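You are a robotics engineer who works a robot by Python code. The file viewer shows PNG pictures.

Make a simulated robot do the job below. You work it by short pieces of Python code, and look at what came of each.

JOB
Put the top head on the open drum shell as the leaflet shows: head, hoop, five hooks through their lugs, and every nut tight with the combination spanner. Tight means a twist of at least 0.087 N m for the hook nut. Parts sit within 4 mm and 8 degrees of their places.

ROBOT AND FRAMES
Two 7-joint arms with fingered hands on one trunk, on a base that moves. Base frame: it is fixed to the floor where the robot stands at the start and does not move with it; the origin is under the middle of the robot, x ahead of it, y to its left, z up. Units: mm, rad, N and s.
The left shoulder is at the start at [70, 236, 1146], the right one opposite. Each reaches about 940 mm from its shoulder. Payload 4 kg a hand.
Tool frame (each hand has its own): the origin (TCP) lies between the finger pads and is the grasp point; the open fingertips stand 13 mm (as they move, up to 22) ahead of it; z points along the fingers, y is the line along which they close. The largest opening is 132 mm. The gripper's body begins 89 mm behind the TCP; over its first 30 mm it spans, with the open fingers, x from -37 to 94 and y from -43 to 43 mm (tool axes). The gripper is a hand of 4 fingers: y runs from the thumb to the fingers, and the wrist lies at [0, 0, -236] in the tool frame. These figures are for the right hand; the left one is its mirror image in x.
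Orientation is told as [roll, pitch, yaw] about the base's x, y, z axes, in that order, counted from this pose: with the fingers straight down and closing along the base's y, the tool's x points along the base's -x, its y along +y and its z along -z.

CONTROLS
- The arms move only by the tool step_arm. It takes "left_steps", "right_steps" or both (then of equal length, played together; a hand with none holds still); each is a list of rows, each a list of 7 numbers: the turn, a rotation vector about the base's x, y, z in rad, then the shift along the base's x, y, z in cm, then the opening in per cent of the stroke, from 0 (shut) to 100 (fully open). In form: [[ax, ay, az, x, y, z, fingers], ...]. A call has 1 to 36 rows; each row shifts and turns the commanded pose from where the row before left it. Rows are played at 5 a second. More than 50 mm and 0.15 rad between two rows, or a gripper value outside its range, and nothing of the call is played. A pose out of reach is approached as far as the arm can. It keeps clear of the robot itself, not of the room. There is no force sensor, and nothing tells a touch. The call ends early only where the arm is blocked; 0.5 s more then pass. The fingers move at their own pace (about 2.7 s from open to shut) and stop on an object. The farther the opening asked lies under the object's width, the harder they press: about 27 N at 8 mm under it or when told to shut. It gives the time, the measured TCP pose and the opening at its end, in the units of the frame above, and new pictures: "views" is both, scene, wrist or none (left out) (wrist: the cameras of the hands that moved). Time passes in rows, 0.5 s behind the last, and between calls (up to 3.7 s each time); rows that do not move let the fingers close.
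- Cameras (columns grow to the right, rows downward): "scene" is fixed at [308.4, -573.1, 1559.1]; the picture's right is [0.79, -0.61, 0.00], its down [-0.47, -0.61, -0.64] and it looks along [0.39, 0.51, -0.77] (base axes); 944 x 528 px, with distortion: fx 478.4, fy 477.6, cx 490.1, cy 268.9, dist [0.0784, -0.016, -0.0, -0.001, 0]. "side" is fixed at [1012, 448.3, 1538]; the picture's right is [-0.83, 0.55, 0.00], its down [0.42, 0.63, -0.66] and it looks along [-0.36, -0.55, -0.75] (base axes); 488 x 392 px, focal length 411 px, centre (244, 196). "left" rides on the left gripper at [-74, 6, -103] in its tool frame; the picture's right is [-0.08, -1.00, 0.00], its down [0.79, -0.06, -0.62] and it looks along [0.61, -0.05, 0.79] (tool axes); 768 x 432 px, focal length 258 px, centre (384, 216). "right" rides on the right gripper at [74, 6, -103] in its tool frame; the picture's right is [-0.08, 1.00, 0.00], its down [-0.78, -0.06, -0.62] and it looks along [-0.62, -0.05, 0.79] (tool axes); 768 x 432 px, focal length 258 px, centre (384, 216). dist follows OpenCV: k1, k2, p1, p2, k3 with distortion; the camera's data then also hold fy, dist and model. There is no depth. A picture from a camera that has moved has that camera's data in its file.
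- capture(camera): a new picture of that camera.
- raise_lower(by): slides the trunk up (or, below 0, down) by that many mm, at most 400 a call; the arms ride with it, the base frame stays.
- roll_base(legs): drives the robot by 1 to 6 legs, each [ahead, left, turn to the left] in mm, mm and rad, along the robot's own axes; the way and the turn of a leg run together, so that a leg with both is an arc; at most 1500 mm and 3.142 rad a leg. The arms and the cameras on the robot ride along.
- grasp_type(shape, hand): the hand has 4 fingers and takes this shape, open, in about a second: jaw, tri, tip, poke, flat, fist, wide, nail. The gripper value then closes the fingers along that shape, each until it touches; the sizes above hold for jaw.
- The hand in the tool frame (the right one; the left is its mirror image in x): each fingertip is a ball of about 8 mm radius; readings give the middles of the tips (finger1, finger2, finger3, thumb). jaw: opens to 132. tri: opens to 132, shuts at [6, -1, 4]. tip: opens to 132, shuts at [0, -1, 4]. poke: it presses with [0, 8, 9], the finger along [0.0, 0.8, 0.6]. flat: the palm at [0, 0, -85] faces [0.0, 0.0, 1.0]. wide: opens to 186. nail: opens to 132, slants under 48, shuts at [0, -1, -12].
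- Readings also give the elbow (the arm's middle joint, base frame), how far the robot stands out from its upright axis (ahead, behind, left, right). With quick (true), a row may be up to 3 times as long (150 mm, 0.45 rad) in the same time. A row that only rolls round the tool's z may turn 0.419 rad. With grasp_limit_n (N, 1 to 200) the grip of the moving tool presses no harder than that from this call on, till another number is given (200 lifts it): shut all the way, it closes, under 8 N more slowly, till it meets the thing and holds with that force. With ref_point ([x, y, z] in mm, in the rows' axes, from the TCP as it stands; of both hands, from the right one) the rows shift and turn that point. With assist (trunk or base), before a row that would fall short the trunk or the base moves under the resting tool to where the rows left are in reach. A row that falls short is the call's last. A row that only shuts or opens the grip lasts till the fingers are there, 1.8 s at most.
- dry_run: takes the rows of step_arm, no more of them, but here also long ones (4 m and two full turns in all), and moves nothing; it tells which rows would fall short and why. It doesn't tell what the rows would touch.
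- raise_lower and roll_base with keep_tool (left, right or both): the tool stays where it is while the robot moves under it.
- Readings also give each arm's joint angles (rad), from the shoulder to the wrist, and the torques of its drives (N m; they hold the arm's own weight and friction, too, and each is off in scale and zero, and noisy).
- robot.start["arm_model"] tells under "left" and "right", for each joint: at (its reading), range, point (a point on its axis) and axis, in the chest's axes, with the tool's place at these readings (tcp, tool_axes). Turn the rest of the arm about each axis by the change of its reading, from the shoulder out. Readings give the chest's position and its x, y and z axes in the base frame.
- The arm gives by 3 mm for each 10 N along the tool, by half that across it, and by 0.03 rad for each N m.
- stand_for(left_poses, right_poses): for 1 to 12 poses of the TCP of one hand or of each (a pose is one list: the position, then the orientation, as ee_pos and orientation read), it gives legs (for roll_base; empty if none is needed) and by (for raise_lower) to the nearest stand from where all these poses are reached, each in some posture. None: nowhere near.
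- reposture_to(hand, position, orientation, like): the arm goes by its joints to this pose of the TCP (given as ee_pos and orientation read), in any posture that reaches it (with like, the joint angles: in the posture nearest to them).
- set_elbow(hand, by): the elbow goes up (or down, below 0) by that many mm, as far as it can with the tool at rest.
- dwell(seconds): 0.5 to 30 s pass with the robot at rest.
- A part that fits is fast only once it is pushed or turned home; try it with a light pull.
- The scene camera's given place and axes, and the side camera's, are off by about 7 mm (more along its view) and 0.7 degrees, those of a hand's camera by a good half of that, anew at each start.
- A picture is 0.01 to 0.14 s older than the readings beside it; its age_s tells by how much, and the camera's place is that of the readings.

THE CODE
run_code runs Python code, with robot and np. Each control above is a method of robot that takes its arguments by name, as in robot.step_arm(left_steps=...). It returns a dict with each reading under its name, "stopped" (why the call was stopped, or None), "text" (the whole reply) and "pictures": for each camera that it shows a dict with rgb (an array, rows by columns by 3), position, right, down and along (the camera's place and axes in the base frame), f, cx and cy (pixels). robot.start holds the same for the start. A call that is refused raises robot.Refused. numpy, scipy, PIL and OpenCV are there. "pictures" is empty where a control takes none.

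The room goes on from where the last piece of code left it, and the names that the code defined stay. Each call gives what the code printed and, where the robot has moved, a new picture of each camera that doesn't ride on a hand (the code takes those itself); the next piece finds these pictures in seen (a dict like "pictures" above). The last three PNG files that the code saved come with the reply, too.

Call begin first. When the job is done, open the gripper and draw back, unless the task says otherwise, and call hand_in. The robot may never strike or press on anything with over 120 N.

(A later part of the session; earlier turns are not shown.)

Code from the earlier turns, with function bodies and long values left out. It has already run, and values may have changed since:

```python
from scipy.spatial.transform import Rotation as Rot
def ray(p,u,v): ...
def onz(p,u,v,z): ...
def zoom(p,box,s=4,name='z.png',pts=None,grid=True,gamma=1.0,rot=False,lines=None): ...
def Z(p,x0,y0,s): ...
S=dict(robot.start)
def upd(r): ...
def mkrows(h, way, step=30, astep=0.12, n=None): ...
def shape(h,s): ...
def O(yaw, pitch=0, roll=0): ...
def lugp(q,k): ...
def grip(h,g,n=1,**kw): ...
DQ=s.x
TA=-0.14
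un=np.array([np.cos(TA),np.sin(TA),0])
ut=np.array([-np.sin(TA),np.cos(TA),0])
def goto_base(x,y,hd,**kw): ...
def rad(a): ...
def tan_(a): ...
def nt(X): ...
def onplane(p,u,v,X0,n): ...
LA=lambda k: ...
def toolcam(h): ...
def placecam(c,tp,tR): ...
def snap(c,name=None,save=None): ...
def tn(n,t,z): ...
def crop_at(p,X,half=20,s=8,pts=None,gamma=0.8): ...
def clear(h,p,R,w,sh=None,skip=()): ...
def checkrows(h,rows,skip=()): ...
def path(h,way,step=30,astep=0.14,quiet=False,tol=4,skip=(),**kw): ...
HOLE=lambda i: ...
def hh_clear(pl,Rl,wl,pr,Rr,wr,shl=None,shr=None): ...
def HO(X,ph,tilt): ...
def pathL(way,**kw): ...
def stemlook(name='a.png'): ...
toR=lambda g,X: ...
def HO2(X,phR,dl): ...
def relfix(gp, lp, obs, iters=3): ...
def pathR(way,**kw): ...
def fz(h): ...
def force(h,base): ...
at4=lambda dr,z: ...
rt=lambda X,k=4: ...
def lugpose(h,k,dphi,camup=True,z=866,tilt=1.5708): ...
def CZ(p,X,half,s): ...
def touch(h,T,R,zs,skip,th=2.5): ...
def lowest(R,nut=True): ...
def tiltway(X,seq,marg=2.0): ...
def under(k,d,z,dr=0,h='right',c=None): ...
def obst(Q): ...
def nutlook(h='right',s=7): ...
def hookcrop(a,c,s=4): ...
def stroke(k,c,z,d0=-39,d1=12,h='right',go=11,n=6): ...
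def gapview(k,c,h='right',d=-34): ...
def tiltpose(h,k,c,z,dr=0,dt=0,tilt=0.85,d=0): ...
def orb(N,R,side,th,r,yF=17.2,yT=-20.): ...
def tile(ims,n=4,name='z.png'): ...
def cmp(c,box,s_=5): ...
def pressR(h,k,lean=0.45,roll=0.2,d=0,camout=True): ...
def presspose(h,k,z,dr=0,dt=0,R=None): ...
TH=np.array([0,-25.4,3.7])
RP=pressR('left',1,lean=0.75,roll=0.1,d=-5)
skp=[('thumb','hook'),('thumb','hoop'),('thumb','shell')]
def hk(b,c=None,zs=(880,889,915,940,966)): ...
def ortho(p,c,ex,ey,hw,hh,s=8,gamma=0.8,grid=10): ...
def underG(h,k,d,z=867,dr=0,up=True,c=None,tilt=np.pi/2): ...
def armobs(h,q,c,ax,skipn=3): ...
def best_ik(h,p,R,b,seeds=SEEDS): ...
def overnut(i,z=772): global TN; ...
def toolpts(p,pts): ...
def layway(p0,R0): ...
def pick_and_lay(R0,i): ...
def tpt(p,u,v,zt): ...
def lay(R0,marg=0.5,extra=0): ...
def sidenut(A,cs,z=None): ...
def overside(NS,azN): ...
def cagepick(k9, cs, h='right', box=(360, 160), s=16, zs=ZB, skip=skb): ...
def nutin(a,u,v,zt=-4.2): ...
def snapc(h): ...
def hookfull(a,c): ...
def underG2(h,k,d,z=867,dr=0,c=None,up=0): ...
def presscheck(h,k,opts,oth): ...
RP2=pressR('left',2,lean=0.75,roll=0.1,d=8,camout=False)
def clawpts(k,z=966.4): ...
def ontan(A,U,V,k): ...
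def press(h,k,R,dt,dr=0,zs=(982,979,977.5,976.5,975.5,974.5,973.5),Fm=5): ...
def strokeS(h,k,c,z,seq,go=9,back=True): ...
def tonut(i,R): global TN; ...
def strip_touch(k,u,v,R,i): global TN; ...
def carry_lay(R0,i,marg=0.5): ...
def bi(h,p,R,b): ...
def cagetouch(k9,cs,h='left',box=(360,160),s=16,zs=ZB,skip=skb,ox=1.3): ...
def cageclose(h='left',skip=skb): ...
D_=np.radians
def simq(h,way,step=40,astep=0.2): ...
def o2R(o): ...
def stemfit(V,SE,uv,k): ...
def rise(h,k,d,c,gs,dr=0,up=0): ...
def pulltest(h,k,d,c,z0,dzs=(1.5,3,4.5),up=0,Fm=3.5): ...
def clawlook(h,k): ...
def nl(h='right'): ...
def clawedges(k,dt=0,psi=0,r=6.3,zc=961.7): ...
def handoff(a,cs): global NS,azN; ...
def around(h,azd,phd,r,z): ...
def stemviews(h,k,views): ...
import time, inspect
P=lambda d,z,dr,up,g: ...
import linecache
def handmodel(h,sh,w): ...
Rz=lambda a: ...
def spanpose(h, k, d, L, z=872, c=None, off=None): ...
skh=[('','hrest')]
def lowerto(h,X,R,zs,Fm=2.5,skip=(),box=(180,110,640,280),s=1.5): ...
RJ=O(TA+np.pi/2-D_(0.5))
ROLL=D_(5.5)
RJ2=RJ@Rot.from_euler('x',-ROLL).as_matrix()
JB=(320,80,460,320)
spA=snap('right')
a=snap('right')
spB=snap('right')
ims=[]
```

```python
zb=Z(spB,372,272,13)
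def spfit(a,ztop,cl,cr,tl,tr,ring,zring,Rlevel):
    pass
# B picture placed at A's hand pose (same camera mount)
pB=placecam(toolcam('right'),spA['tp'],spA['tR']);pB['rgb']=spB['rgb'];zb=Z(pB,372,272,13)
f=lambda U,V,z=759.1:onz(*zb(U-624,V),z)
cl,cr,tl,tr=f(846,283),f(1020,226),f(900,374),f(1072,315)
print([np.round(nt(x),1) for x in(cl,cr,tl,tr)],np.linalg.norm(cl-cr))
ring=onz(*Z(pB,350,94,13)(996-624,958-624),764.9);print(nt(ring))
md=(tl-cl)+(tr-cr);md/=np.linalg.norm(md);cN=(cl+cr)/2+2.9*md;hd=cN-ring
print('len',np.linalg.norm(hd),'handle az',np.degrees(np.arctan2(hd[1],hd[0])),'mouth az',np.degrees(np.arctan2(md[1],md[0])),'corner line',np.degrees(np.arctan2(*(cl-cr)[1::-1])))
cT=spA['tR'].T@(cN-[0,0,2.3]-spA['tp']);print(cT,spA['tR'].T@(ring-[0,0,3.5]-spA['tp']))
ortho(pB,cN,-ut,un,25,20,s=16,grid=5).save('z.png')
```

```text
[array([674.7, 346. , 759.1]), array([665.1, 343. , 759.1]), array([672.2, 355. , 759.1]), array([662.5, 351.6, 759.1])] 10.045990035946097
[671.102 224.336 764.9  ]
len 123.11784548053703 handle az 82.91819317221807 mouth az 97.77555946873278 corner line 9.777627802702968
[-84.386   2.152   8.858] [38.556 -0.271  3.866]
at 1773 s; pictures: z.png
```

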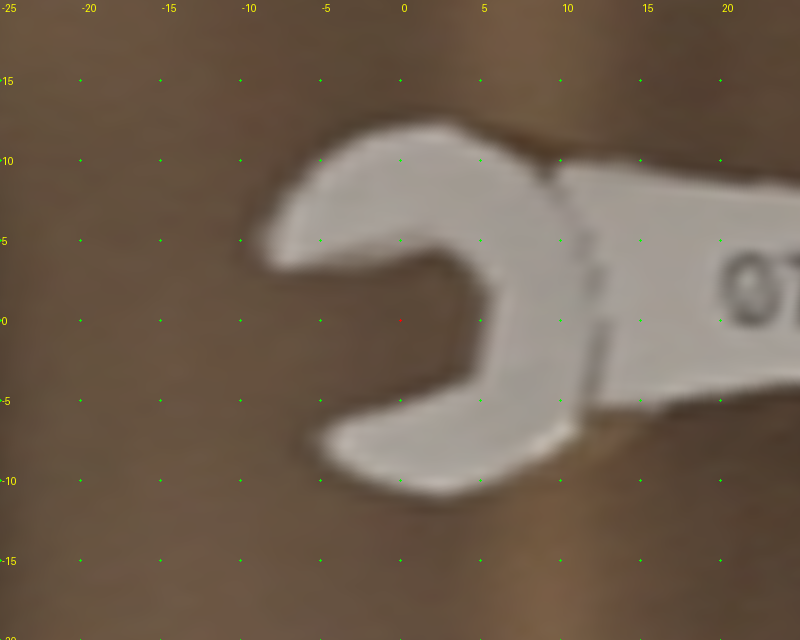

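```python
def mkframe(tR,nrm,mouth):
    ez=nrm/np.linalg.norm(nrm);ex=-mouth+ez*(mouth@ez);ex/=np.linalg.norm(ex);return tR.T@np.c_[ex,np.cross(ez,ex),ez]
SPF={'right':[cT.copy(),mkframe(spA['tR'],np.array([0,0,1.])-np.sin(D_(1.5))*un+np.sin(D_(2.15))*ut,rad(D_(98)))]}
def spp(h,k,phi,c,back=0,lat=0,dz=0):
    a_=LA(k)+np.radians(phi);R=Rz(a_)@SPF[h][1].T;X=np.array(c,float)+back*rad(a_)+lat*tan_(a_)+[0,0,dz]
    return X-R@SPF[h][0],R
def strokecheck(h,k,b,phis,pp=None):
    o='left' if h=='right' else 'right';c=np.r_[lugp(DQ,k)[:2],872]
    for ph in phis:
        p,R=spp(h,k,ph,c);hh=None
        if pp is not None:hh=hh_clear(*pp,32,p,R,6,'tip','jaw') if h=='right' else hh_clear(p,R,6,*pp,32,'jaw','tip')
        print('  ',ph,clear(h,p,R,6,sh='jaw'),hh,bi(h,p,R,b))
b=(152,-117,0,1200)
print('lug1');strokecheck('right',1,b,(-55,-45,15,75,85),presspose('left',1,972,R=RP))
print('lug2');strokecheck('right',2,b,(-55,-45,15,75,85),presspose('left',2,972,R=RP2))
print('lug0');strokecheck('right',0,b,(-55,-45,15,75,85))
```

```text
lug1
   -55 (10.5, 'fin', 'flange') (32.2, 'thumbdist', 'palm') (0.25, 4, (27, 'hoop'), [1.9, 0.3, -2.0, 2.3, -1.0, -0.0, 2.1])
   -45 (20.4, 'fin', 'flange') (35.7, 'thumbdist', 'box') (0.24, 4, (34, 'hoop'), [1.8, 0.4, -1.9, 2.3, -1.1, -0.0, 1.9])
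   15 (46.4, 'fintip', 'lug1') (40.8, 'thumbtip', 'box') (0.38, 4, (42, 'hook1'), [1.9, 0.6, -2.0, 2.1, -1.1, 0.2, 0.5])
   75 (15.1, 'palm', 'hoop') (-7.2, 'sparedist', 'body') (0.34, 5, (19, 'hoop'), [1.9, 0.3, -2.1, 1.7, -1.1, 0.4, -0.7])
   85 (4.8, 'palm', 'hoop') (-22.3, 'sparedist', 'body') (0.34, 5, (10, 'hoop'), [1.9, 0.3, -2.2, 1.7, -1.1, 0.4, -0.9])
lug2
   -55 (10.5, 'fin', 'flange') (-2.6, 'findist', 'palm') (0.37, 3, (27, 'hoop'), [1.9, 0.3, -2.2, 1.6, -1.0, 0.4, 0.2])
   -45 (20.4, 'fin', 'flange') (6.1, 'fintip', 'fin') (0.35, 3, (34, 'hoop'), [1.9, 0.3, -2.2, 1.6, -1.0, 0.5, 0.0])
   15 (46.4, 'fintip', 'lug2') (36.6, 'thumbdist', 'box') (0.25, 5, (42, 'hook2'), [1.8, -0.0, -2.3, 0.9, -1.2, 0.7, -1.3])
   75 (15.1, 'palm', 'hoop') (14.5, 'thumb', 'box') (0.04, 2, (19, 'hoop'), [1.7, -0.4, -2.5, 0.6, -1.2, 0.8, -2.3])
   85 (4.8, 'palm', 'hoop') (9.0, 'thumb', 'box') (0.06, 7, (10, 'hoop'), [1.4, -0.3, -0.2, 0.2, -1.4, -1.6, 3.0])
lug0
   -55 (10.5, 'fin', 'flange') None (0.05, 2, (27, 'hoop'), [2.0, -0.4, -2.0, 1.7, -1.1, 0.2, -2.8])
   -45 (20.4, 'fin', 'flange') None (0.04, 2, (34, 'hoop'), [2.1, -0.4, -2.0, 1.8, -1.0, 0.2, -2.9])
   15 (46.4, 'fintip', 'lug0') None (0.32, 2, (42, 'hook0'), [1.9, -0.1, -1.9, 2.1, -1.1, 0.0, 2.4])
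   75 (15.1, 'palm', 'hoop') None (0.33, 4, (19, 'hoop'), [2.0, 0.2, -2.0, 2.2, -0.9, 0.2, 1.1])
   85 (4.8, 'palm', 'hoop') None (0.36, 4, (10, 'hoop'), [2.0, 0.2, -2.1, 2.2, -0.8, 0.2, 0.9])
at 1773 s; pictures: none, as the robot has not moved
```

```python
def presssearch(hp,k,b,phis=(-50,-20,15,50,80),top=6,hs=None):
    hs='right' if hp=='left' else 'left';c=np.r_[lugp(DQ,k)[:2],873];SPs=[spp(hs,k,ph,c) for ph in phis];out=[]
    for camout in(True,False):
        for lean in(0.45,0.6,0.75,0.9):
            for d in range(-75,76,15):
                for roll in(0.1,0.25):
                    R=pressR(hp,k,lean,roll,d,camout);pp=presspose(hp,k,975,R=R)
                    cl=clear(hp,*pp,32,sh='tip',skip=skp)[0]
                    if cl<2:continue
                    hh=min((hh_clear(*pp,32,*s_,6,'tip','jaw') if hp=='left' else hh_clear(*s_,6,*pp,32,'jaw','tip'))[0] for s_ in SPs)
                    out.append((hh,cl,camout,lean,d,roll))
    out.sort(reverse=True);n=0
    for o in out:
        R=pressR(hp,k,o[3],o[5],o[4],o[2]);r=bi(hp,*presspose(hp,k,975,R=R),b)
        if r and r[0]>0.12:print(o,r);n+=1
        if n>=top or o[0]<12:break
t0=time.time()
for k in (1,2,0):print('lug',k);presssearch('left',k,(152,-117,0,1200),top=5)
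print(time.time()-t0)
```

```text
lug 1
(20.7, 2.1, True, 0.9, 30, 0.1) (0.23, 7, (39, 'shell'), [1.0, 0.7, -0.9, 2.1, -1.1, -0.0, 2.8])
(16.8, 9.3, True, 0.9, 15, 0.25) (0.4, 7, (40, 'shell'), [1.1, 0.7, -1.0, 2.0, -1.0, 0.1, 2.6])
(16.2, 9.2, True, 0.75, 15, 0.25) (0.3, 7, (54, 'shell'), [1.2, 0.7, -1.1, 2.0, -1.1, 0.0, 2.7])
(14.1, 6.3, True, 0.75, 45, 0.1) (0.14, 7, (53, 'shell'), [2.1, 0.6, -2.2, 2.3, -0.3, -0.1, -2.9])
(13.6, 9.3, True, 0.9, 30, 0.25) (0.19, 7, (40, 'shell'), [0.9, 0.7, -0.8, 2.2, -1.1, -0.2, 2.8])
lug 2
(21.1, 6.3, True, 0.75, 30, 0.1) (0.42, 3, (53, 'shell'), [2.2, 0.2, -2.2, 2.1, -1.0, -0.4, -1.5])
(20.7, 2.1, True, 0.9, 30, 0.1) (0.36, 4, (39, 'shell'), [2.1, 0.1, -2.2, 2.2, -1.0, -0.7, -1.4])
(16.9, 6.7, True, 0.6, 30, 0.1) (0.42, 3, (65, 'shell'), [2.2, 0.2, -2.1, 2.0, -1.0, -0.2, -1.6])
(16.8, 9.3, True, 0.9, 15, 0.25) (0.35, 4, (40, 'shell'), [2.0, 0.3, -2.1, 2.2, -1.0, -0.8, -1.8])
(16.2, 9.2, True, 0.75, 15, 0.25) (0.41, 3, (54, 'shell'), [2.2, 0.2, -2.2, 2.1, -0.9, -0.5, -1.8])
lug 0
(21.1, 6.3, True, 0.75, 30, 0.1) (0.43, 5, (53, 'shell'), [2.0, 0.4, -2.1, 1.6, -1.0, 1.1, 1.7])
(20.7, 2.1, True, 0.9, 30, 0.1) (0.41, 3, (39, 'shell'), [1.9, 0.4, -2.2, 1.5, -1.0, 1.2, 1.6])
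(16.9, 6.7, True, 0.6, 30, 0.1) (0.43, 5, (65, 'shell'), [2.0, 0.4, -2.0, 1.8, -1.0, 0.9, 1.8])
(16.8, 9.3, True, 0.9, 15, 0.25) (0.35, 3, (40, 'shell'), [2.0, 0.3, -2.2, 1.5, -1.1, 1.3, 1.4])
(16.2, 9.2, True, 0.75, 15, 0.25) (0.43, 5, (54, 'shell'), [2.0, 0.4, -2.1, 1.6, -1.0, 1.1, 1.5])
20.460087537765503
at 1773 s; pictures: none, as the robot has not moved
```

```python
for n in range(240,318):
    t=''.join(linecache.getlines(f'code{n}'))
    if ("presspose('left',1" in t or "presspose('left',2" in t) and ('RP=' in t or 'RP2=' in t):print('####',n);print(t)
for b in [(152,-117,0,1200),(200,-60,0,1200),(215,-60,-0.1,1200),(190,-140,0.15,1200)]:
    print(b,'base n',round(b[0]*0.99-b[1]*0.14))
    for k in (1,2):
        c=np.r_[lugp(DQ,k)[:2],872]
        print('  lug',k,[(lambda r:r and (r[0],r[1],r[3][6]))(bi('right',*spp('right',k,ph,c),b)) for ph in(-48,76)],bi('left',*presspose('left',k,975,R=pressR('left',k,.75,.1 if k==2 else .2,30 if k==2 else 18,True)),b))
```

```text
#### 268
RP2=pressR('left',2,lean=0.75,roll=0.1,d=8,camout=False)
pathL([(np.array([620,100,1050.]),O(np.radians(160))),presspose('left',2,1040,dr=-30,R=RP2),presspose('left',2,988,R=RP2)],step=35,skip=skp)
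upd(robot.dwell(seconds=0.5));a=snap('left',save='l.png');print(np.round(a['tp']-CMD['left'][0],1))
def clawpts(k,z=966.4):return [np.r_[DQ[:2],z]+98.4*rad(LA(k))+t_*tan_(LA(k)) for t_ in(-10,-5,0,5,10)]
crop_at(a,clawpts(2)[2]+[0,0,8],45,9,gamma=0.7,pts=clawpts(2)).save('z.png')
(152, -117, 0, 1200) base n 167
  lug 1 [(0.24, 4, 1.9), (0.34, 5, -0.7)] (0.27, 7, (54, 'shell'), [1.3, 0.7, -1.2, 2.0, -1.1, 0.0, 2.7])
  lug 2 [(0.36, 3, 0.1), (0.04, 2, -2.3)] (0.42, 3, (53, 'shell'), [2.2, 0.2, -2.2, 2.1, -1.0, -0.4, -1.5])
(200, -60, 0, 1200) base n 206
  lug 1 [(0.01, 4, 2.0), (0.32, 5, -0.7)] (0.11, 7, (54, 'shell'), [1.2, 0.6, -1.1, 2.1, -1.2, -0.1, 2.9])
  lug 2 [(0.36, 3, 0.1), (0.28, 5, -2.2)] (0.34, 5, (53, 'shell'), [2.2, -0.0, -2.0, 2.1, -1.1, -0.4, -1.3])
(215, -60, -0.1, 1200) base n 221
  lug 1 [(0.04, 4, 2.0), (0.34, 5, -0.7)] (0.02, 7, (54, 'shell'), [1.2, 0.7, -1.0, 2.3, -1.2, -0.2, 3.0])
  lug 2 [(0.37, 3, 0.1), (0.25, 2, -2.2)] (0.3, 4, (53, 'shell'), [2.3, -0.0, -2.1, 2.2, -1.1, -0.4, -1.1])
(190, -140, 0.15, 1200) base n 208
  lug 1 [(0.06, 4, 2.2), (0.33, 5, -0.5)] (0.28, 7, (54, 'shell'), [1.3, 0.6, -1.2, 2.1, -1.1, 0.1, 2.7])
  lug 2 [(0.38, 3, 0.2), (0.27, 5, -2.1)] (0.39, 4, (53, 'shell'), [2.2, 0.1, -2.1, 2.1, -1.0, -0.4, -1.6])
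at 1773 s; pictures: none, as the robot has not moved
```

```python
skS=[('tip','lug'),('tip','hook')]
wr=[(tn(671,268,830),RJ2),(tn(671,268,1015),RJ2)];print(simq('right',wr));pathR(wr,step=25,skip=skh)
goto_base(152,-117,0.0)
CN={1:np.array([604.7,-154.3,871.5]),0:np.array([552.8,-41.4,871]),2:np.array([726.2,-140,871]),3:np.array([752.8,-18,871]),4:np.array([643.7,42.1,871])}
p1,R1=spp('right',1,15,CN[1],back=45)
wr=[(np.r_[p1[:2]+[20,-20],1015],R1),(p1,R1)];print(simq('right',wr));pathR(wr,step=25)
upd(robot.dwell(seconds=0.5));a=snap('right',save='r.png')
crop_at(a,CN[1],40,9,pts=[CN[1]]).save('z.png')
```

```text
((0.29, 5, 0), (86, 'hoop', 22), array([ 2.17, -0.05, -2.17,  1.31, -1.11,  0.83, -0.07]))
hand-hand (184.4, 'sparetip', 'box')
right p=[ 701.3  172.1 1014.3] o=[ 0.094 -0.002  1.423] w=5.5 err=[-0.5  0.4 -0.7] aerr=[ 0.002 -0.002  0.001] q=[ 2.13 -0.04 -2.08  1.29 -1.24  0.77 -0.14]
base None [152.0, -121.8, -0.001] [[574.2, 231.5, 1008.7], [705.7, -97.7, 1013.7]]
((0.31, 4, 7), (83, 'hook1', 24), array([ 2.02,  0.65, -2.17,  2.2 , -1.03,  0.2 ,  0.44]))
hand-hand (210.0, 'sparetip', 'fin')
right p=[ 554.5 -272.3  876.5] o=[ 0.118 -0.033  1.035] w=0.2 err=[ 1.2  0.1 -0.3] aerr=[-0.006 -0.    -0.001] q=[ 1.96  0.67 -2.09  2.2  -1.1   0.19  0.44]
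at 1783 s; pictures: scene, side, r.png, z.png
```

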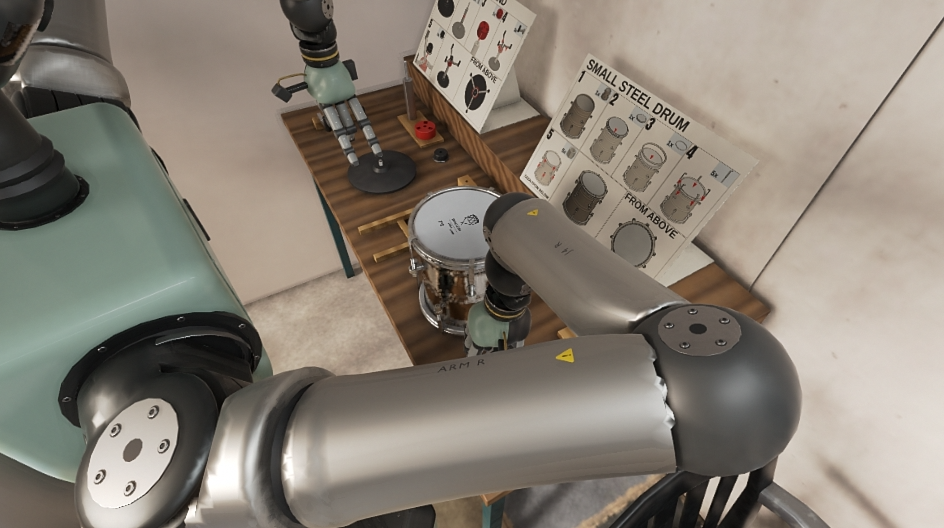

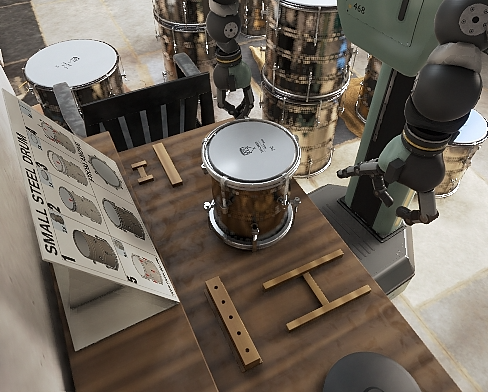

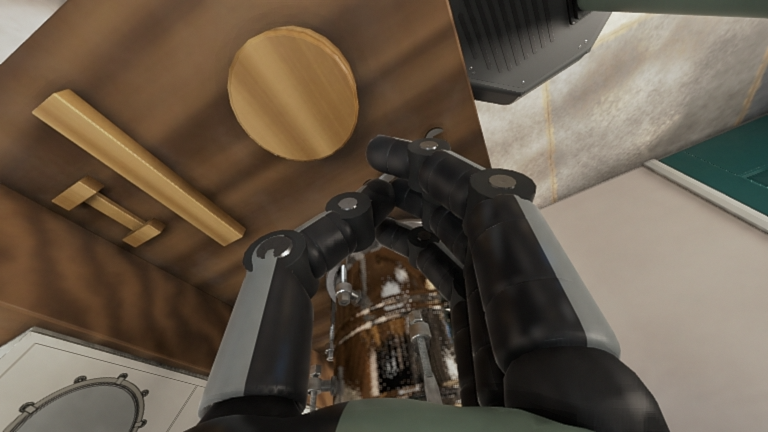

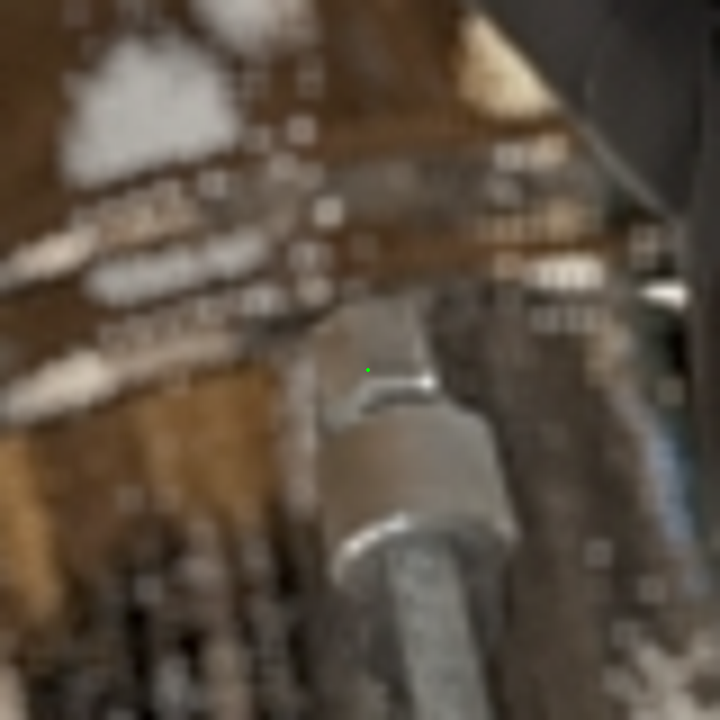

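```python
a0=a
grip('right',60,4,grasp_limit_n=200)
a=snap('right',save='r.png');print(nt(onz(a0,433,133,742)))
pathR([(p1+[20,-30,50],R1)],step=25);upd(robot.dwell(seconds=0.5));a2=snap('right',save='y.png')
```

```text
[ 540.899 -142.04   742.   ]
hand-hand (347.5, 'sparetip', 'box')
right p=[ 574.2 -303.3  927.4] o=[ 0.119 -0.036  1.037] w=78.9 err=[ 0.9 -0.9  0.6] aerr=[-0.003 -0.001  0.001] q=[ 2.09  0.76 -2.08  2.17 -1.18  0.33  0.33]
at 1788 s; pictures: scene, side, r.png, y.png
```

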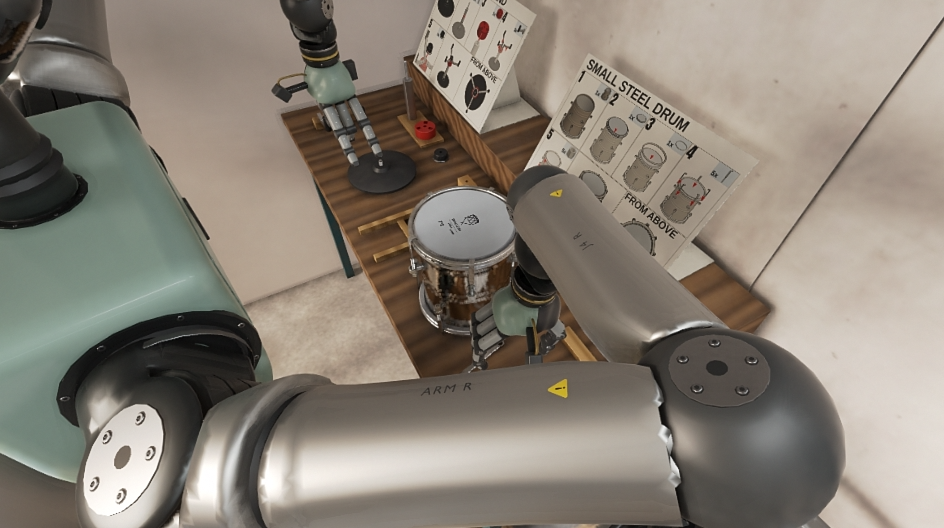

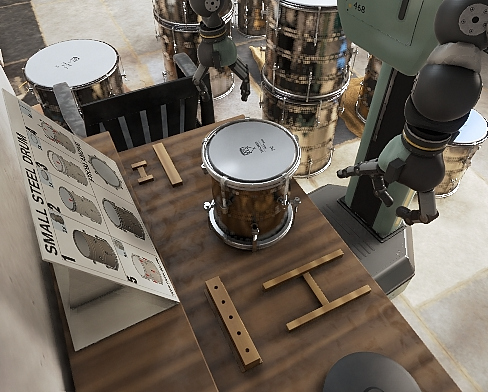

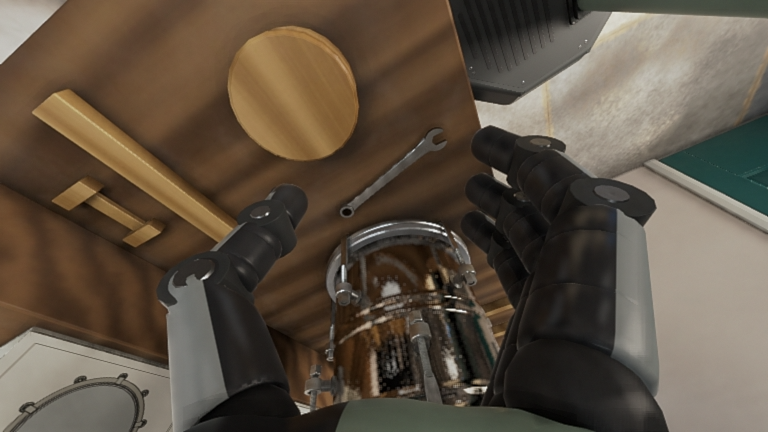

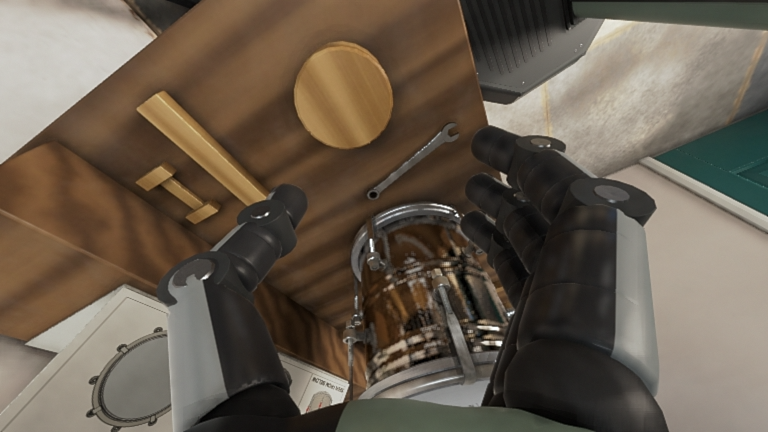

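```python
wr=[(tn(600,-175,900),O(D_(20))),(tn(610,-170,830),O(TA))];print(simq('right',wr))
rows,e=mkrows('right',wr,20,0.12);print(checkrows('right',rows))
pathR(wr,step=20);upd(robot.dwell(seconds=0.5));a=snap('right',save='r.png');fl1=a
ortho(a,tn(600,-140,744),un,ut,110,70,s=5.5).save('z.png')
```

```text
((0.32, 4, 1), (46, 'hook1', 24), array([ 1.88,  0.49, -2.15,  2.09, -1.06,  0.04,  1.67]))
(18.5, 'fin', 'lug1', 8)
hand-hand (311.7, 'sparetip', 'fin')
right p=[ 581.5 -255.2  829.5] o=[-0.005 -0.001 -0.137] w=78.9 err=[ 1.2 -1.7 -0.5] aerr=[-0.005 -0.     0.003] q=[ 1.82  0.52 -2.07  2.09 -1.14  0.    1.65]
at 1791 s; pictures: scene, side, r.png, z.png
```

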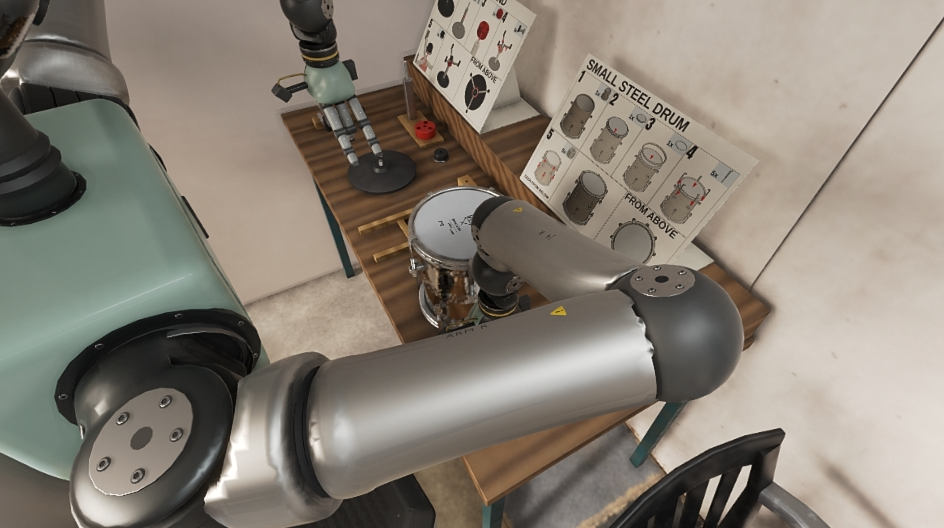

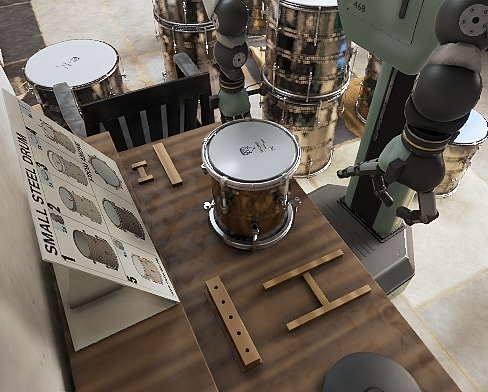

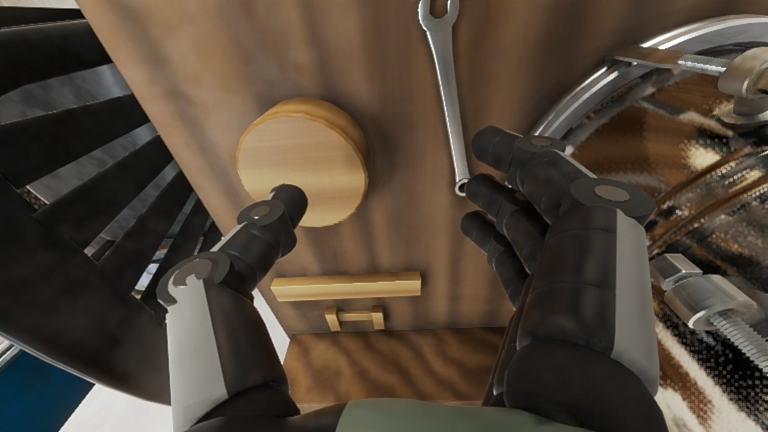

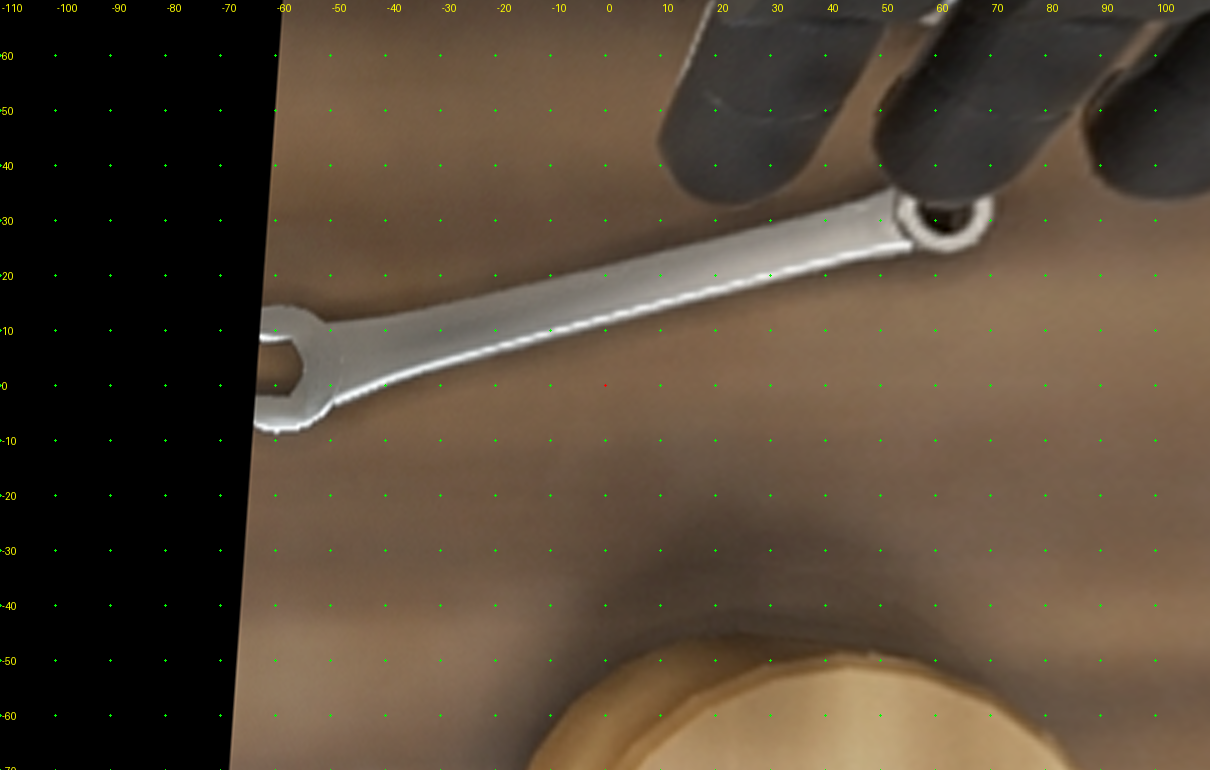

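```python
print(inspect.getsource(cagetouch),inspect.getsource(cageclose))
H0=tn(539.5,-136.8,742);H1=tn(661.5,-108,742);ax=(H1-H0)/np.linalg.norm(H1-H0);az=np.arctan2(ax[1],ax[0]);print(np.degrees(az),np.linalg.norm(H1-H0))
for nm,yaw in(('fingers to drum',az),('fingers to block',az+np.pi)):
    print(nm)
    for L in (18,30,45,60,85,105):
        X=H0+L*ax;X[2]=739
        print('  ',L,clear('right',X,O(yaw),20,sh='nail',skip=[('','table')]),clear('right',X,O(yaw),5,sh='nail',skip=[('','table')]))
```

```text
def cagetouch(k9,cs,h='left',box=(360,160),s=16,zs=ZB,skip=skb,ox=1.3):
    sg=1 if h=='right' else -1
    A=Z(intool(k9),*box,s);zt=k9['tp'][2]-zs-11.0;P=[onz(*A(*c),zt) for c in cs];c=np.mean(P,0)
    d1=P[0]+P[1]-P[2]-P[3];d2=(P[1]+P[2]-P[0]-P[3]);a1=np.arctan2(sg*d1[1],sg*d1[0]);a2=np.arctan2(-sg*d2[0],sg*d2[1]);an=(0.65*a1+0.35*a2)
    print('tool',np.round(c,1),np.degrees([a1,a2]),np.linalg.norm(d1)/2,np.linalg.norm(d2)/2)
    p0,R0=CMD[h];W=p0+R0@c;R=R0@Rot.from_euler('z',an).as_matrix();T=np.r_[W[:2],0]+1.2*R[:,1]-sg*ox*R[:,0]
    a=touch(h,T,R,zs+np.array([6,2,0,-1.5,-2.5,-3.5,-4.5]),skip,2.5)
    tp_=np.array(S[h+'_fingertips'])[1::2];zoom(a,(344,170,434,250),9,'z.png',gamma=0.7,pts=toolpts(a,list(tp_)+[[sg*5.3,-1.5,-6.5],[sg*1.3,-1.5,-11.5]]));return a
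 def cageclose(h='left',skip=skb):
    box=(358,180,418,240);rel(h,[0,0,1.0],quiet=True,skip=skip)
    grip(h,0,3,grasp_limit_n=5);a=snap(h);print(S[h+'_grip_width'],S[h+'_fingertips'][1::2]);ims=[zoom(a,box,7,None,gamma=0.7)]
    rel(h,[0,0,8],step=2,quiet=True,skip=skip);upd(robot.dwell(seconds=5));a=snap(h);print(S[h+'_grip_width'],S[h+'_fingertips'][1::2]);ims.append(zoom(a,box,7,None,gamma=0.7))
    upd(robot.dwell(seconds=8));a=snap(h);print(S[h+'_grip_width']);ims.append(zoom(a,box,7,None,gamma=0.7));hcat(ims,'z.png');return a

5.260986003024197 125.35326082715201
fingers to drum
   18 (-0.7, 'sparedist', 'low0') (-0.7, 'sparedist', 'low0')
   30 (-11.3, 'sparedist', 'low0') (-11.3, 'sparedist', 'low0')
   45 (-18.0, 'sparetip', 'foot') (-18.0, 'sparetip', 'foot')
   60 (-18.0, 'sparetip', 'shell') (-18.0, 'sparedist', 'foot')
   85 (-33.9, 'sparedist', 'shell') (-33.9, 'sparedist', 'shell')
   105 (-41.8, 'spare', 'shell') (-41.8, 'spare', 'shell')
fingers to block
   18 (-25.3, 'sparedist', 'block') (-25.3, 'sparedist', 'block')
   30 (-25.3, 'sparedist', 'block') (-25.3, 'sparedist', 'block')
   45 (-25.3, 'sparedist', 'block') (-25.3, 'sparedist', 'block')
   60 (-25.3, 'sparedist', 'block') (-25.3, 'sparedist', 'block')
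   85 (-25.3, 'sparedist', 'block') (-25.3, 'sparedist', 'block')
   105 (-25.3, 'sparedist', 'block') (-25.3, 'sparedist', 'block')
at 1791 s; pictures: none, as the robot has not moved
```

```python
pathR([(tn(615,-190,880),O(TA))],step=20)
shape('right','tip');grip('right',24,4,grasp_limit_n=200)
RD=Rot.from_rotvec(0.35*un).as_matrix()@O(TA+np.pi/2)@Rot.from_euler('x',-0.2).as_matrix()
print('z axis t comp',RD[:,2]@ut,'thumb/finger z',(RD@TH)[2],(RD@np.array([0,24,4.5]))[2])
dp=lambda n,t,z:(tn(n,t,z)-RD@TH,RD)
skd=[('thumb','table')]
for X in((661.5,-108,790),(661.5,-108,754),(700,-120,754),(755,-135,754)):print(X,clear('right',*dp(*X),32,skip=skd))
wr=[(tn(660,-190,880),O(D_(40))),dp(680,-160,830),dp(661.5,-115,790),dp(661.5,-108.5,772)];print(simq('right',wr))
pathR(wr,step=15,skip=skd);upd(robot.dwell(seconds=0.5));a=snap('right',save='r.png');print(nt(a['tp']+a['tR']@TH))
ortho(a,tn(661.5,-108,747.5),un,ut,40,30,s=10).save('z.png')
```

```text
hand-hand (333.4, 'sparetip', 'fin')
right p=[ 582.6 -274.8  881.3] o=[-0.001  0.002 -0.136] w=78.9 err=[ 0.1 -0.8  1.3] aerr=[-0.001  0.002  0.004] q=[ 1.92  0.6  -2.02  2.15 -1.22  0.11  1.63]
z axis t comp 0.3360626807021292 thumb/finger z -8.146660384996428 0.3360740574947385
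(661.5, -108, 790) (13.2, 'box', 'hoop')
(661.5, -108, 754) (14.6, 'fintip', 'table')
(700, -120, 754) (14.6, 'fintip', 'table')
(755, -135, 754) (-0.1, 'thumbdist', 'nutrest')
((0.32, 5, 0), (34, 'lug1', 24), array([ 1.63,  0.59, -2.08,  1.79, -0.81,  0.23, -0.27]))
hand-hand (312.1, 'sparetip', 'sparetip')
REFUSED clearance (0.5, 'sparetip', 'lug1', 1)
Traceback (most recent call last):
  File "code368", line 9, in <module>
    pathR(wr,step=15,skip=skd);upd(robot.dwell(seconds=0.5));a=snap('right',save='r.png');print(nt(a['tp']+a['tR']@TH))
    ~~~~~^^^^^^^^^^^^^^^^^^^^^
  File "code162", line 9, in pathR
    return path('right',way,**kw)
  File "code63", line 67, in path
    if c[0]<tol:print('REFUSED clearance',c);raise Stop()
                                             ^^^^^^^^^^^^
Stop
at 1796 s; pictures: scene, side
```

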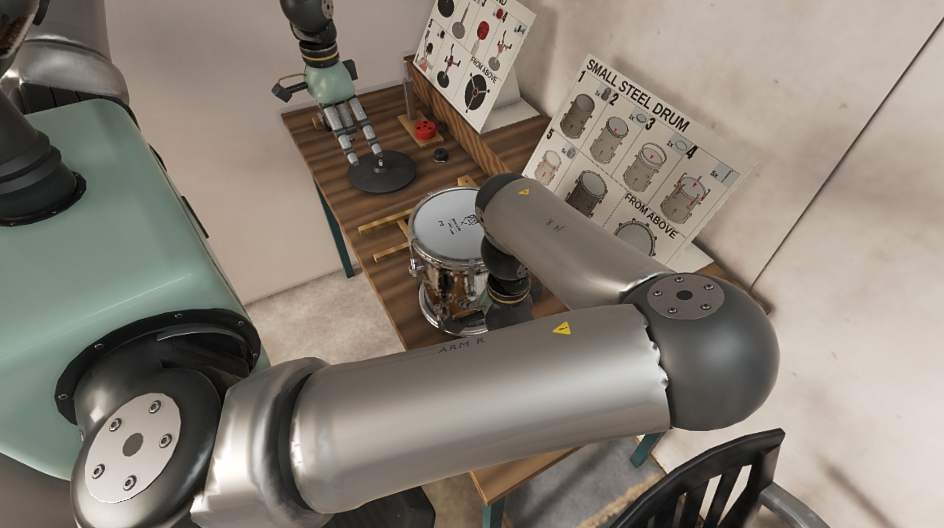

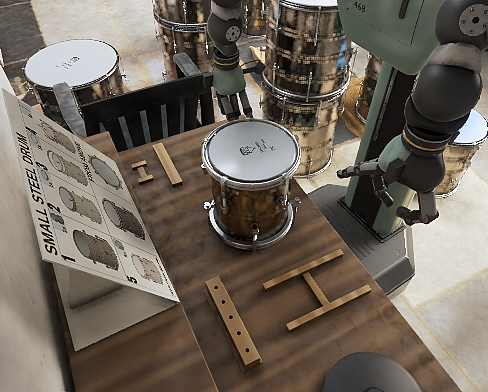

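```python
wr=[(tn(615,-225,880),O(TA)),(tn(660,-215,880),O(D_(45))),dp(685,-170,835),dp(661.5,-120,790),dp(661.5,-108.5,772)];print(simq('right',wr))
pathR(wr,step=15,skip=skd);upd(robot.dwell(seconds=0.5));a=snap('right',save='r.png');print(nt(a['tp']+a['tR']@TH))
ortho(a,tn(661.5,-108,747.5),un,ut,40,30,s=10).save('z.png')
```

```text
((0.3, 5, 0), (34, 'lug1', 24), array([ 1.63,  0.59, -2.08,  1.79, -0.81,  0.23, -0.27]))
hand-hand (313.4, 'sparetip', 'box')
right p=[ 614.8 -199.3  780.2] o=[ 0.195 -0.348  1.435] w=31.8 err=[-0.8  0.   0.1] aerr=[-0.003 -0.004  0.002] q=[ 1.69  0.57 -2.15  1.82 -0.75  0.24 -0.23]
[ 660.682 -108.489  773.026]
at 1801 s; pictures: scene, side, r.png, z.png
```

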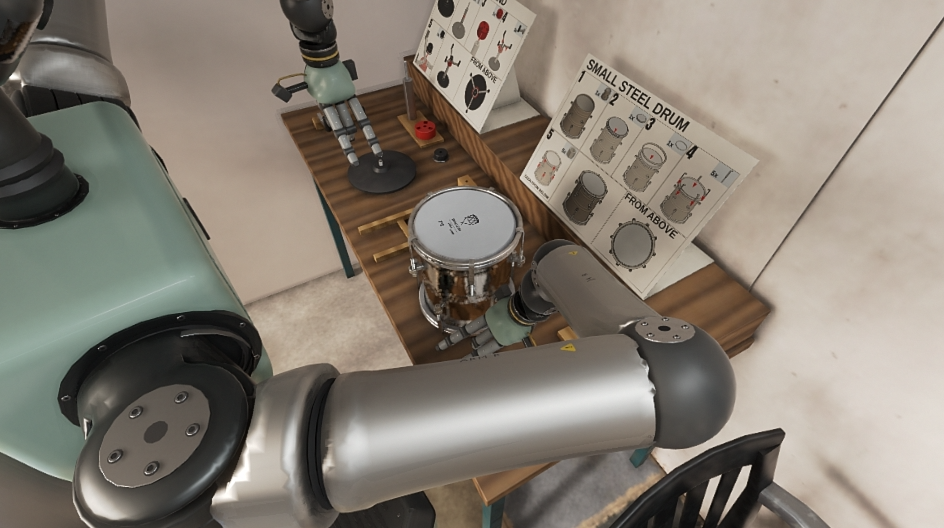

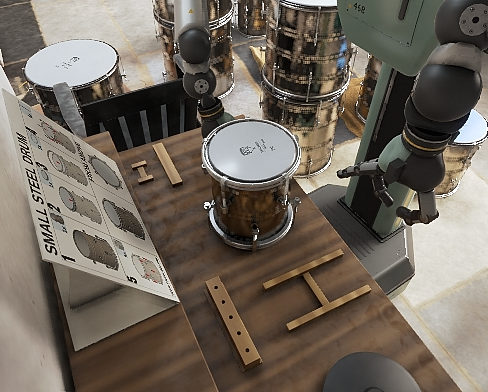

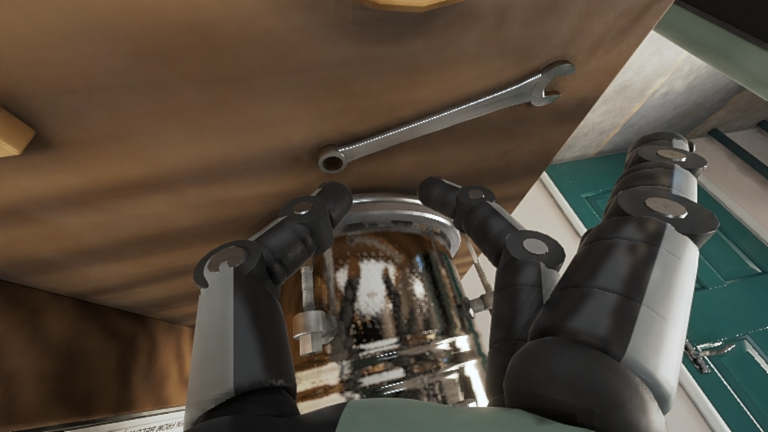

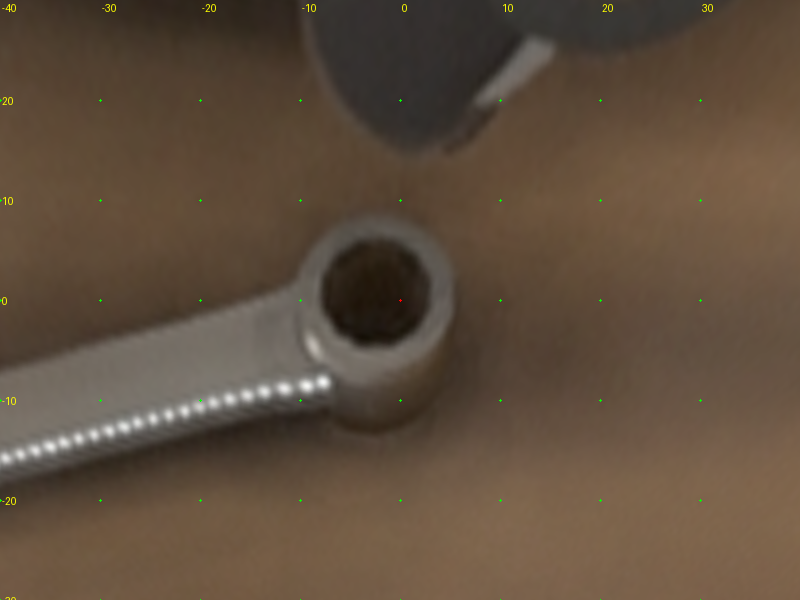

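```python
X=dp(660,-107.6,0)[0];zo=X[2]
a,z=lowerto('right',X,RD,[zo+v for v in(763,760,758,756.5,755,753.5,752,750.5)],Fm=3,skip=skd,box=(290,150,410,230),s=4);print(z-zo)
```

```text
771.1466603849964 [-0. -0. -0.] [-0.3 -1.3  1.4] 31.8
768.1466603849964 [-0.2  0.9 -0.9] [ 0.2 -0.4  2. ] 31.8
766.1466603849964 [ 0.1  0.1 -0.6] [0.2 0.2 1.5] 31.8
764.6466603849964 [ 0.1  0.5 -0.8] [-0.2 -0.3  1.2] 31.8
763.1466603849964 [0.4 1.1 0.3] [0.9 0.8 1.8] 31.7
761.6466603849964 [2.  2.5 0.9] [0.2 1.7 2.6] 31.7
760.1466603849964 [2.  0.8 4.5] [1.5 1.4 4.2] 30.3
752.0
at 1805 s; pictures: scene, side, z.png
```

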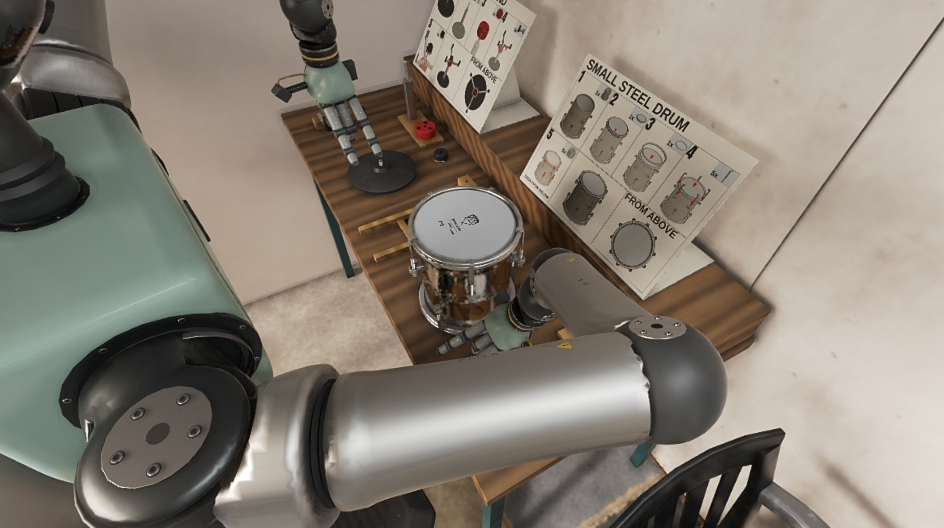

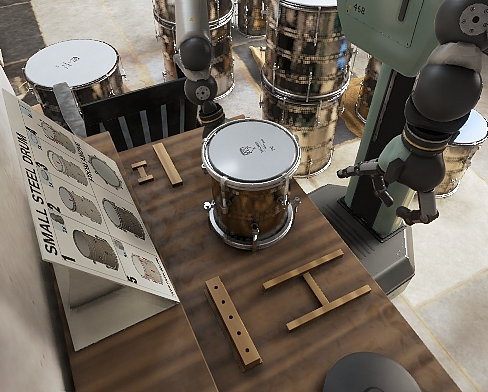

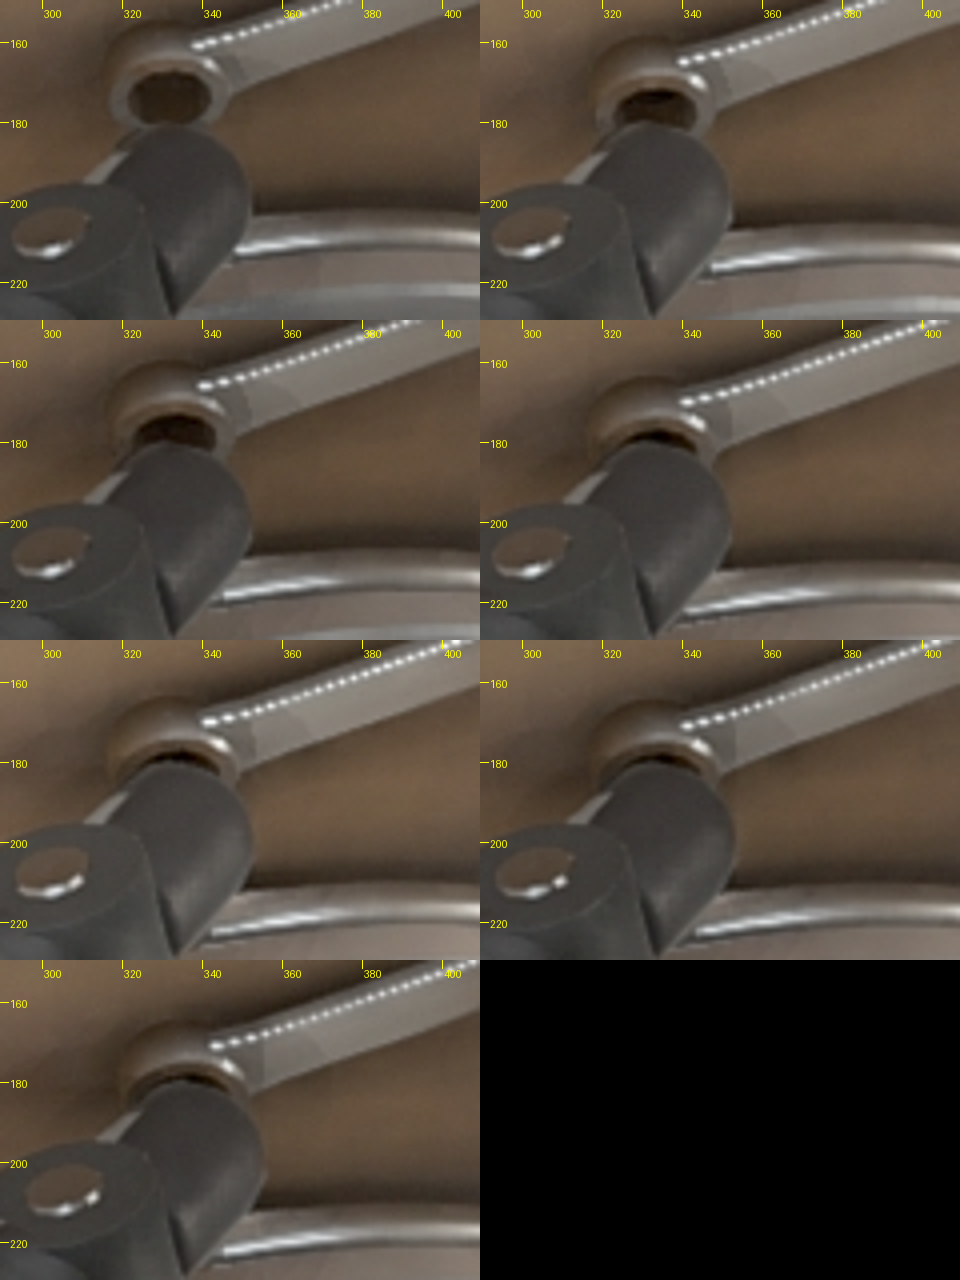

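```python
def tractrix(head,ring,pts,Lc=123.):
    head=np.array(head,float);r=np.array(ring,float)
    for q in pts:
        q=np.array(q,float)
        for s_ in np.linspace(0,1,40):
            rr=r+(q-r)*s_;u=rr-head;head=rr-Lc*u/np.linalg.norm(u)
        r=q
    return head,r
for tgt in [(752,-115),(752,-125),(752,-135),(745,-135),(765,-120),(775,-115),(785,-110)]:
    hd_,r_=tractrix((539,-136.5),(659,-107.5),[tgt]);u=(r_-hd_)/123;X2=hd_+82*u;an=np.arctan2(u[1],u[0])
    X=tn(*X2,740);R=O(TA+an+np.pi)
    print(tgt,np.round(hd_),round(np.degrees(an),1),np.round(X2),clear('right',X,R,22,sh='nail',skip=[('','table')]),clear('right',X,R,5,sh='nail',skip=[('','table')]),clear('right',X+[0,0,60],R,5,sh='nail'),clear('right',*dp(*tgt,753),32,skip=skd))
path('right',[dp(675,-109,753)],step=4,skip=skd,tol=2);a=snap('right');zoom(a,(290,40,600,230),3,'z.png',gamma=0.7)
```

```text
(752, -115) [ 629. -124.] 4.0 [ 711. -118.] (-2.2, 'palm', 'low1') (-2.2, 'palm', 'low1') (5.2, 'thumb', 'low1') (13.6, 'fintip', 'table')
(752, -125) [ 629. -127.] 0.8 [ 711. -126.] (4.2, 'palm', 'low1') (4.2, 'palm', 'low1') (9.6, 'thumb', 'low1') (6.3, 'thumbdist', 'nutrest')
(752, -135) [ 629. -130.] -2.5 [ 711. -133.] (3.4, 'sparedist', 'block') (3.4, 'sparedist', 'block') (15.2, 'thumb', 'low1') (0.8, 'thumbdist', 'nutrest')
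(745, -135) [ 622. -130.] -2.3 [ 704. -133.] (-3.3, 'sparedist', 'block') (-3.3, 'sparedist', 'block') (9.9, 'thumb', 'low1') (3.4, 'thumbdist', 'nutrest')
(765, -120) [ 642. -124.] 2.0 [ 724. -121.] (5.4, 'palm', 'low1') (5.4, 'palm', 'low1') (19.0, 'body', 'hoop') (10.1, 'thumbdist', 'nutrest')
(775, -115) [ 652. -122.] 3.1 [ 734. -117.] (0.4, 'sparetip', 'nutrest') (0.3, 'sparedist', 'nutrest') (19.5, 'body', 'hoop') (13.6, 'fintip', 'table')
(785, -110) [ 662. -119.] 4.2 [ 744. -113.] (-11.0, 'sparetip', 'nutrest') (-11.0, 'sparetip', 'nutrest') (20.8, 'body', 'hoop') (13.6, 'fintip', 'table')
clr (12.8, 'fintip', 'table', 0)
right p=[ 627.2 -201.4  765.2] o=[ 0.19  -0.355  1.439] w=29.9 err=[-1.6  0.3  4.1] aerr=[ 0.004 -0.01   0.005] q=[ 1.68  0.55 -2.18  1.75 -0.71  0.27 -0.26]
at 1807 s; pictures: scene, side, z.png
```

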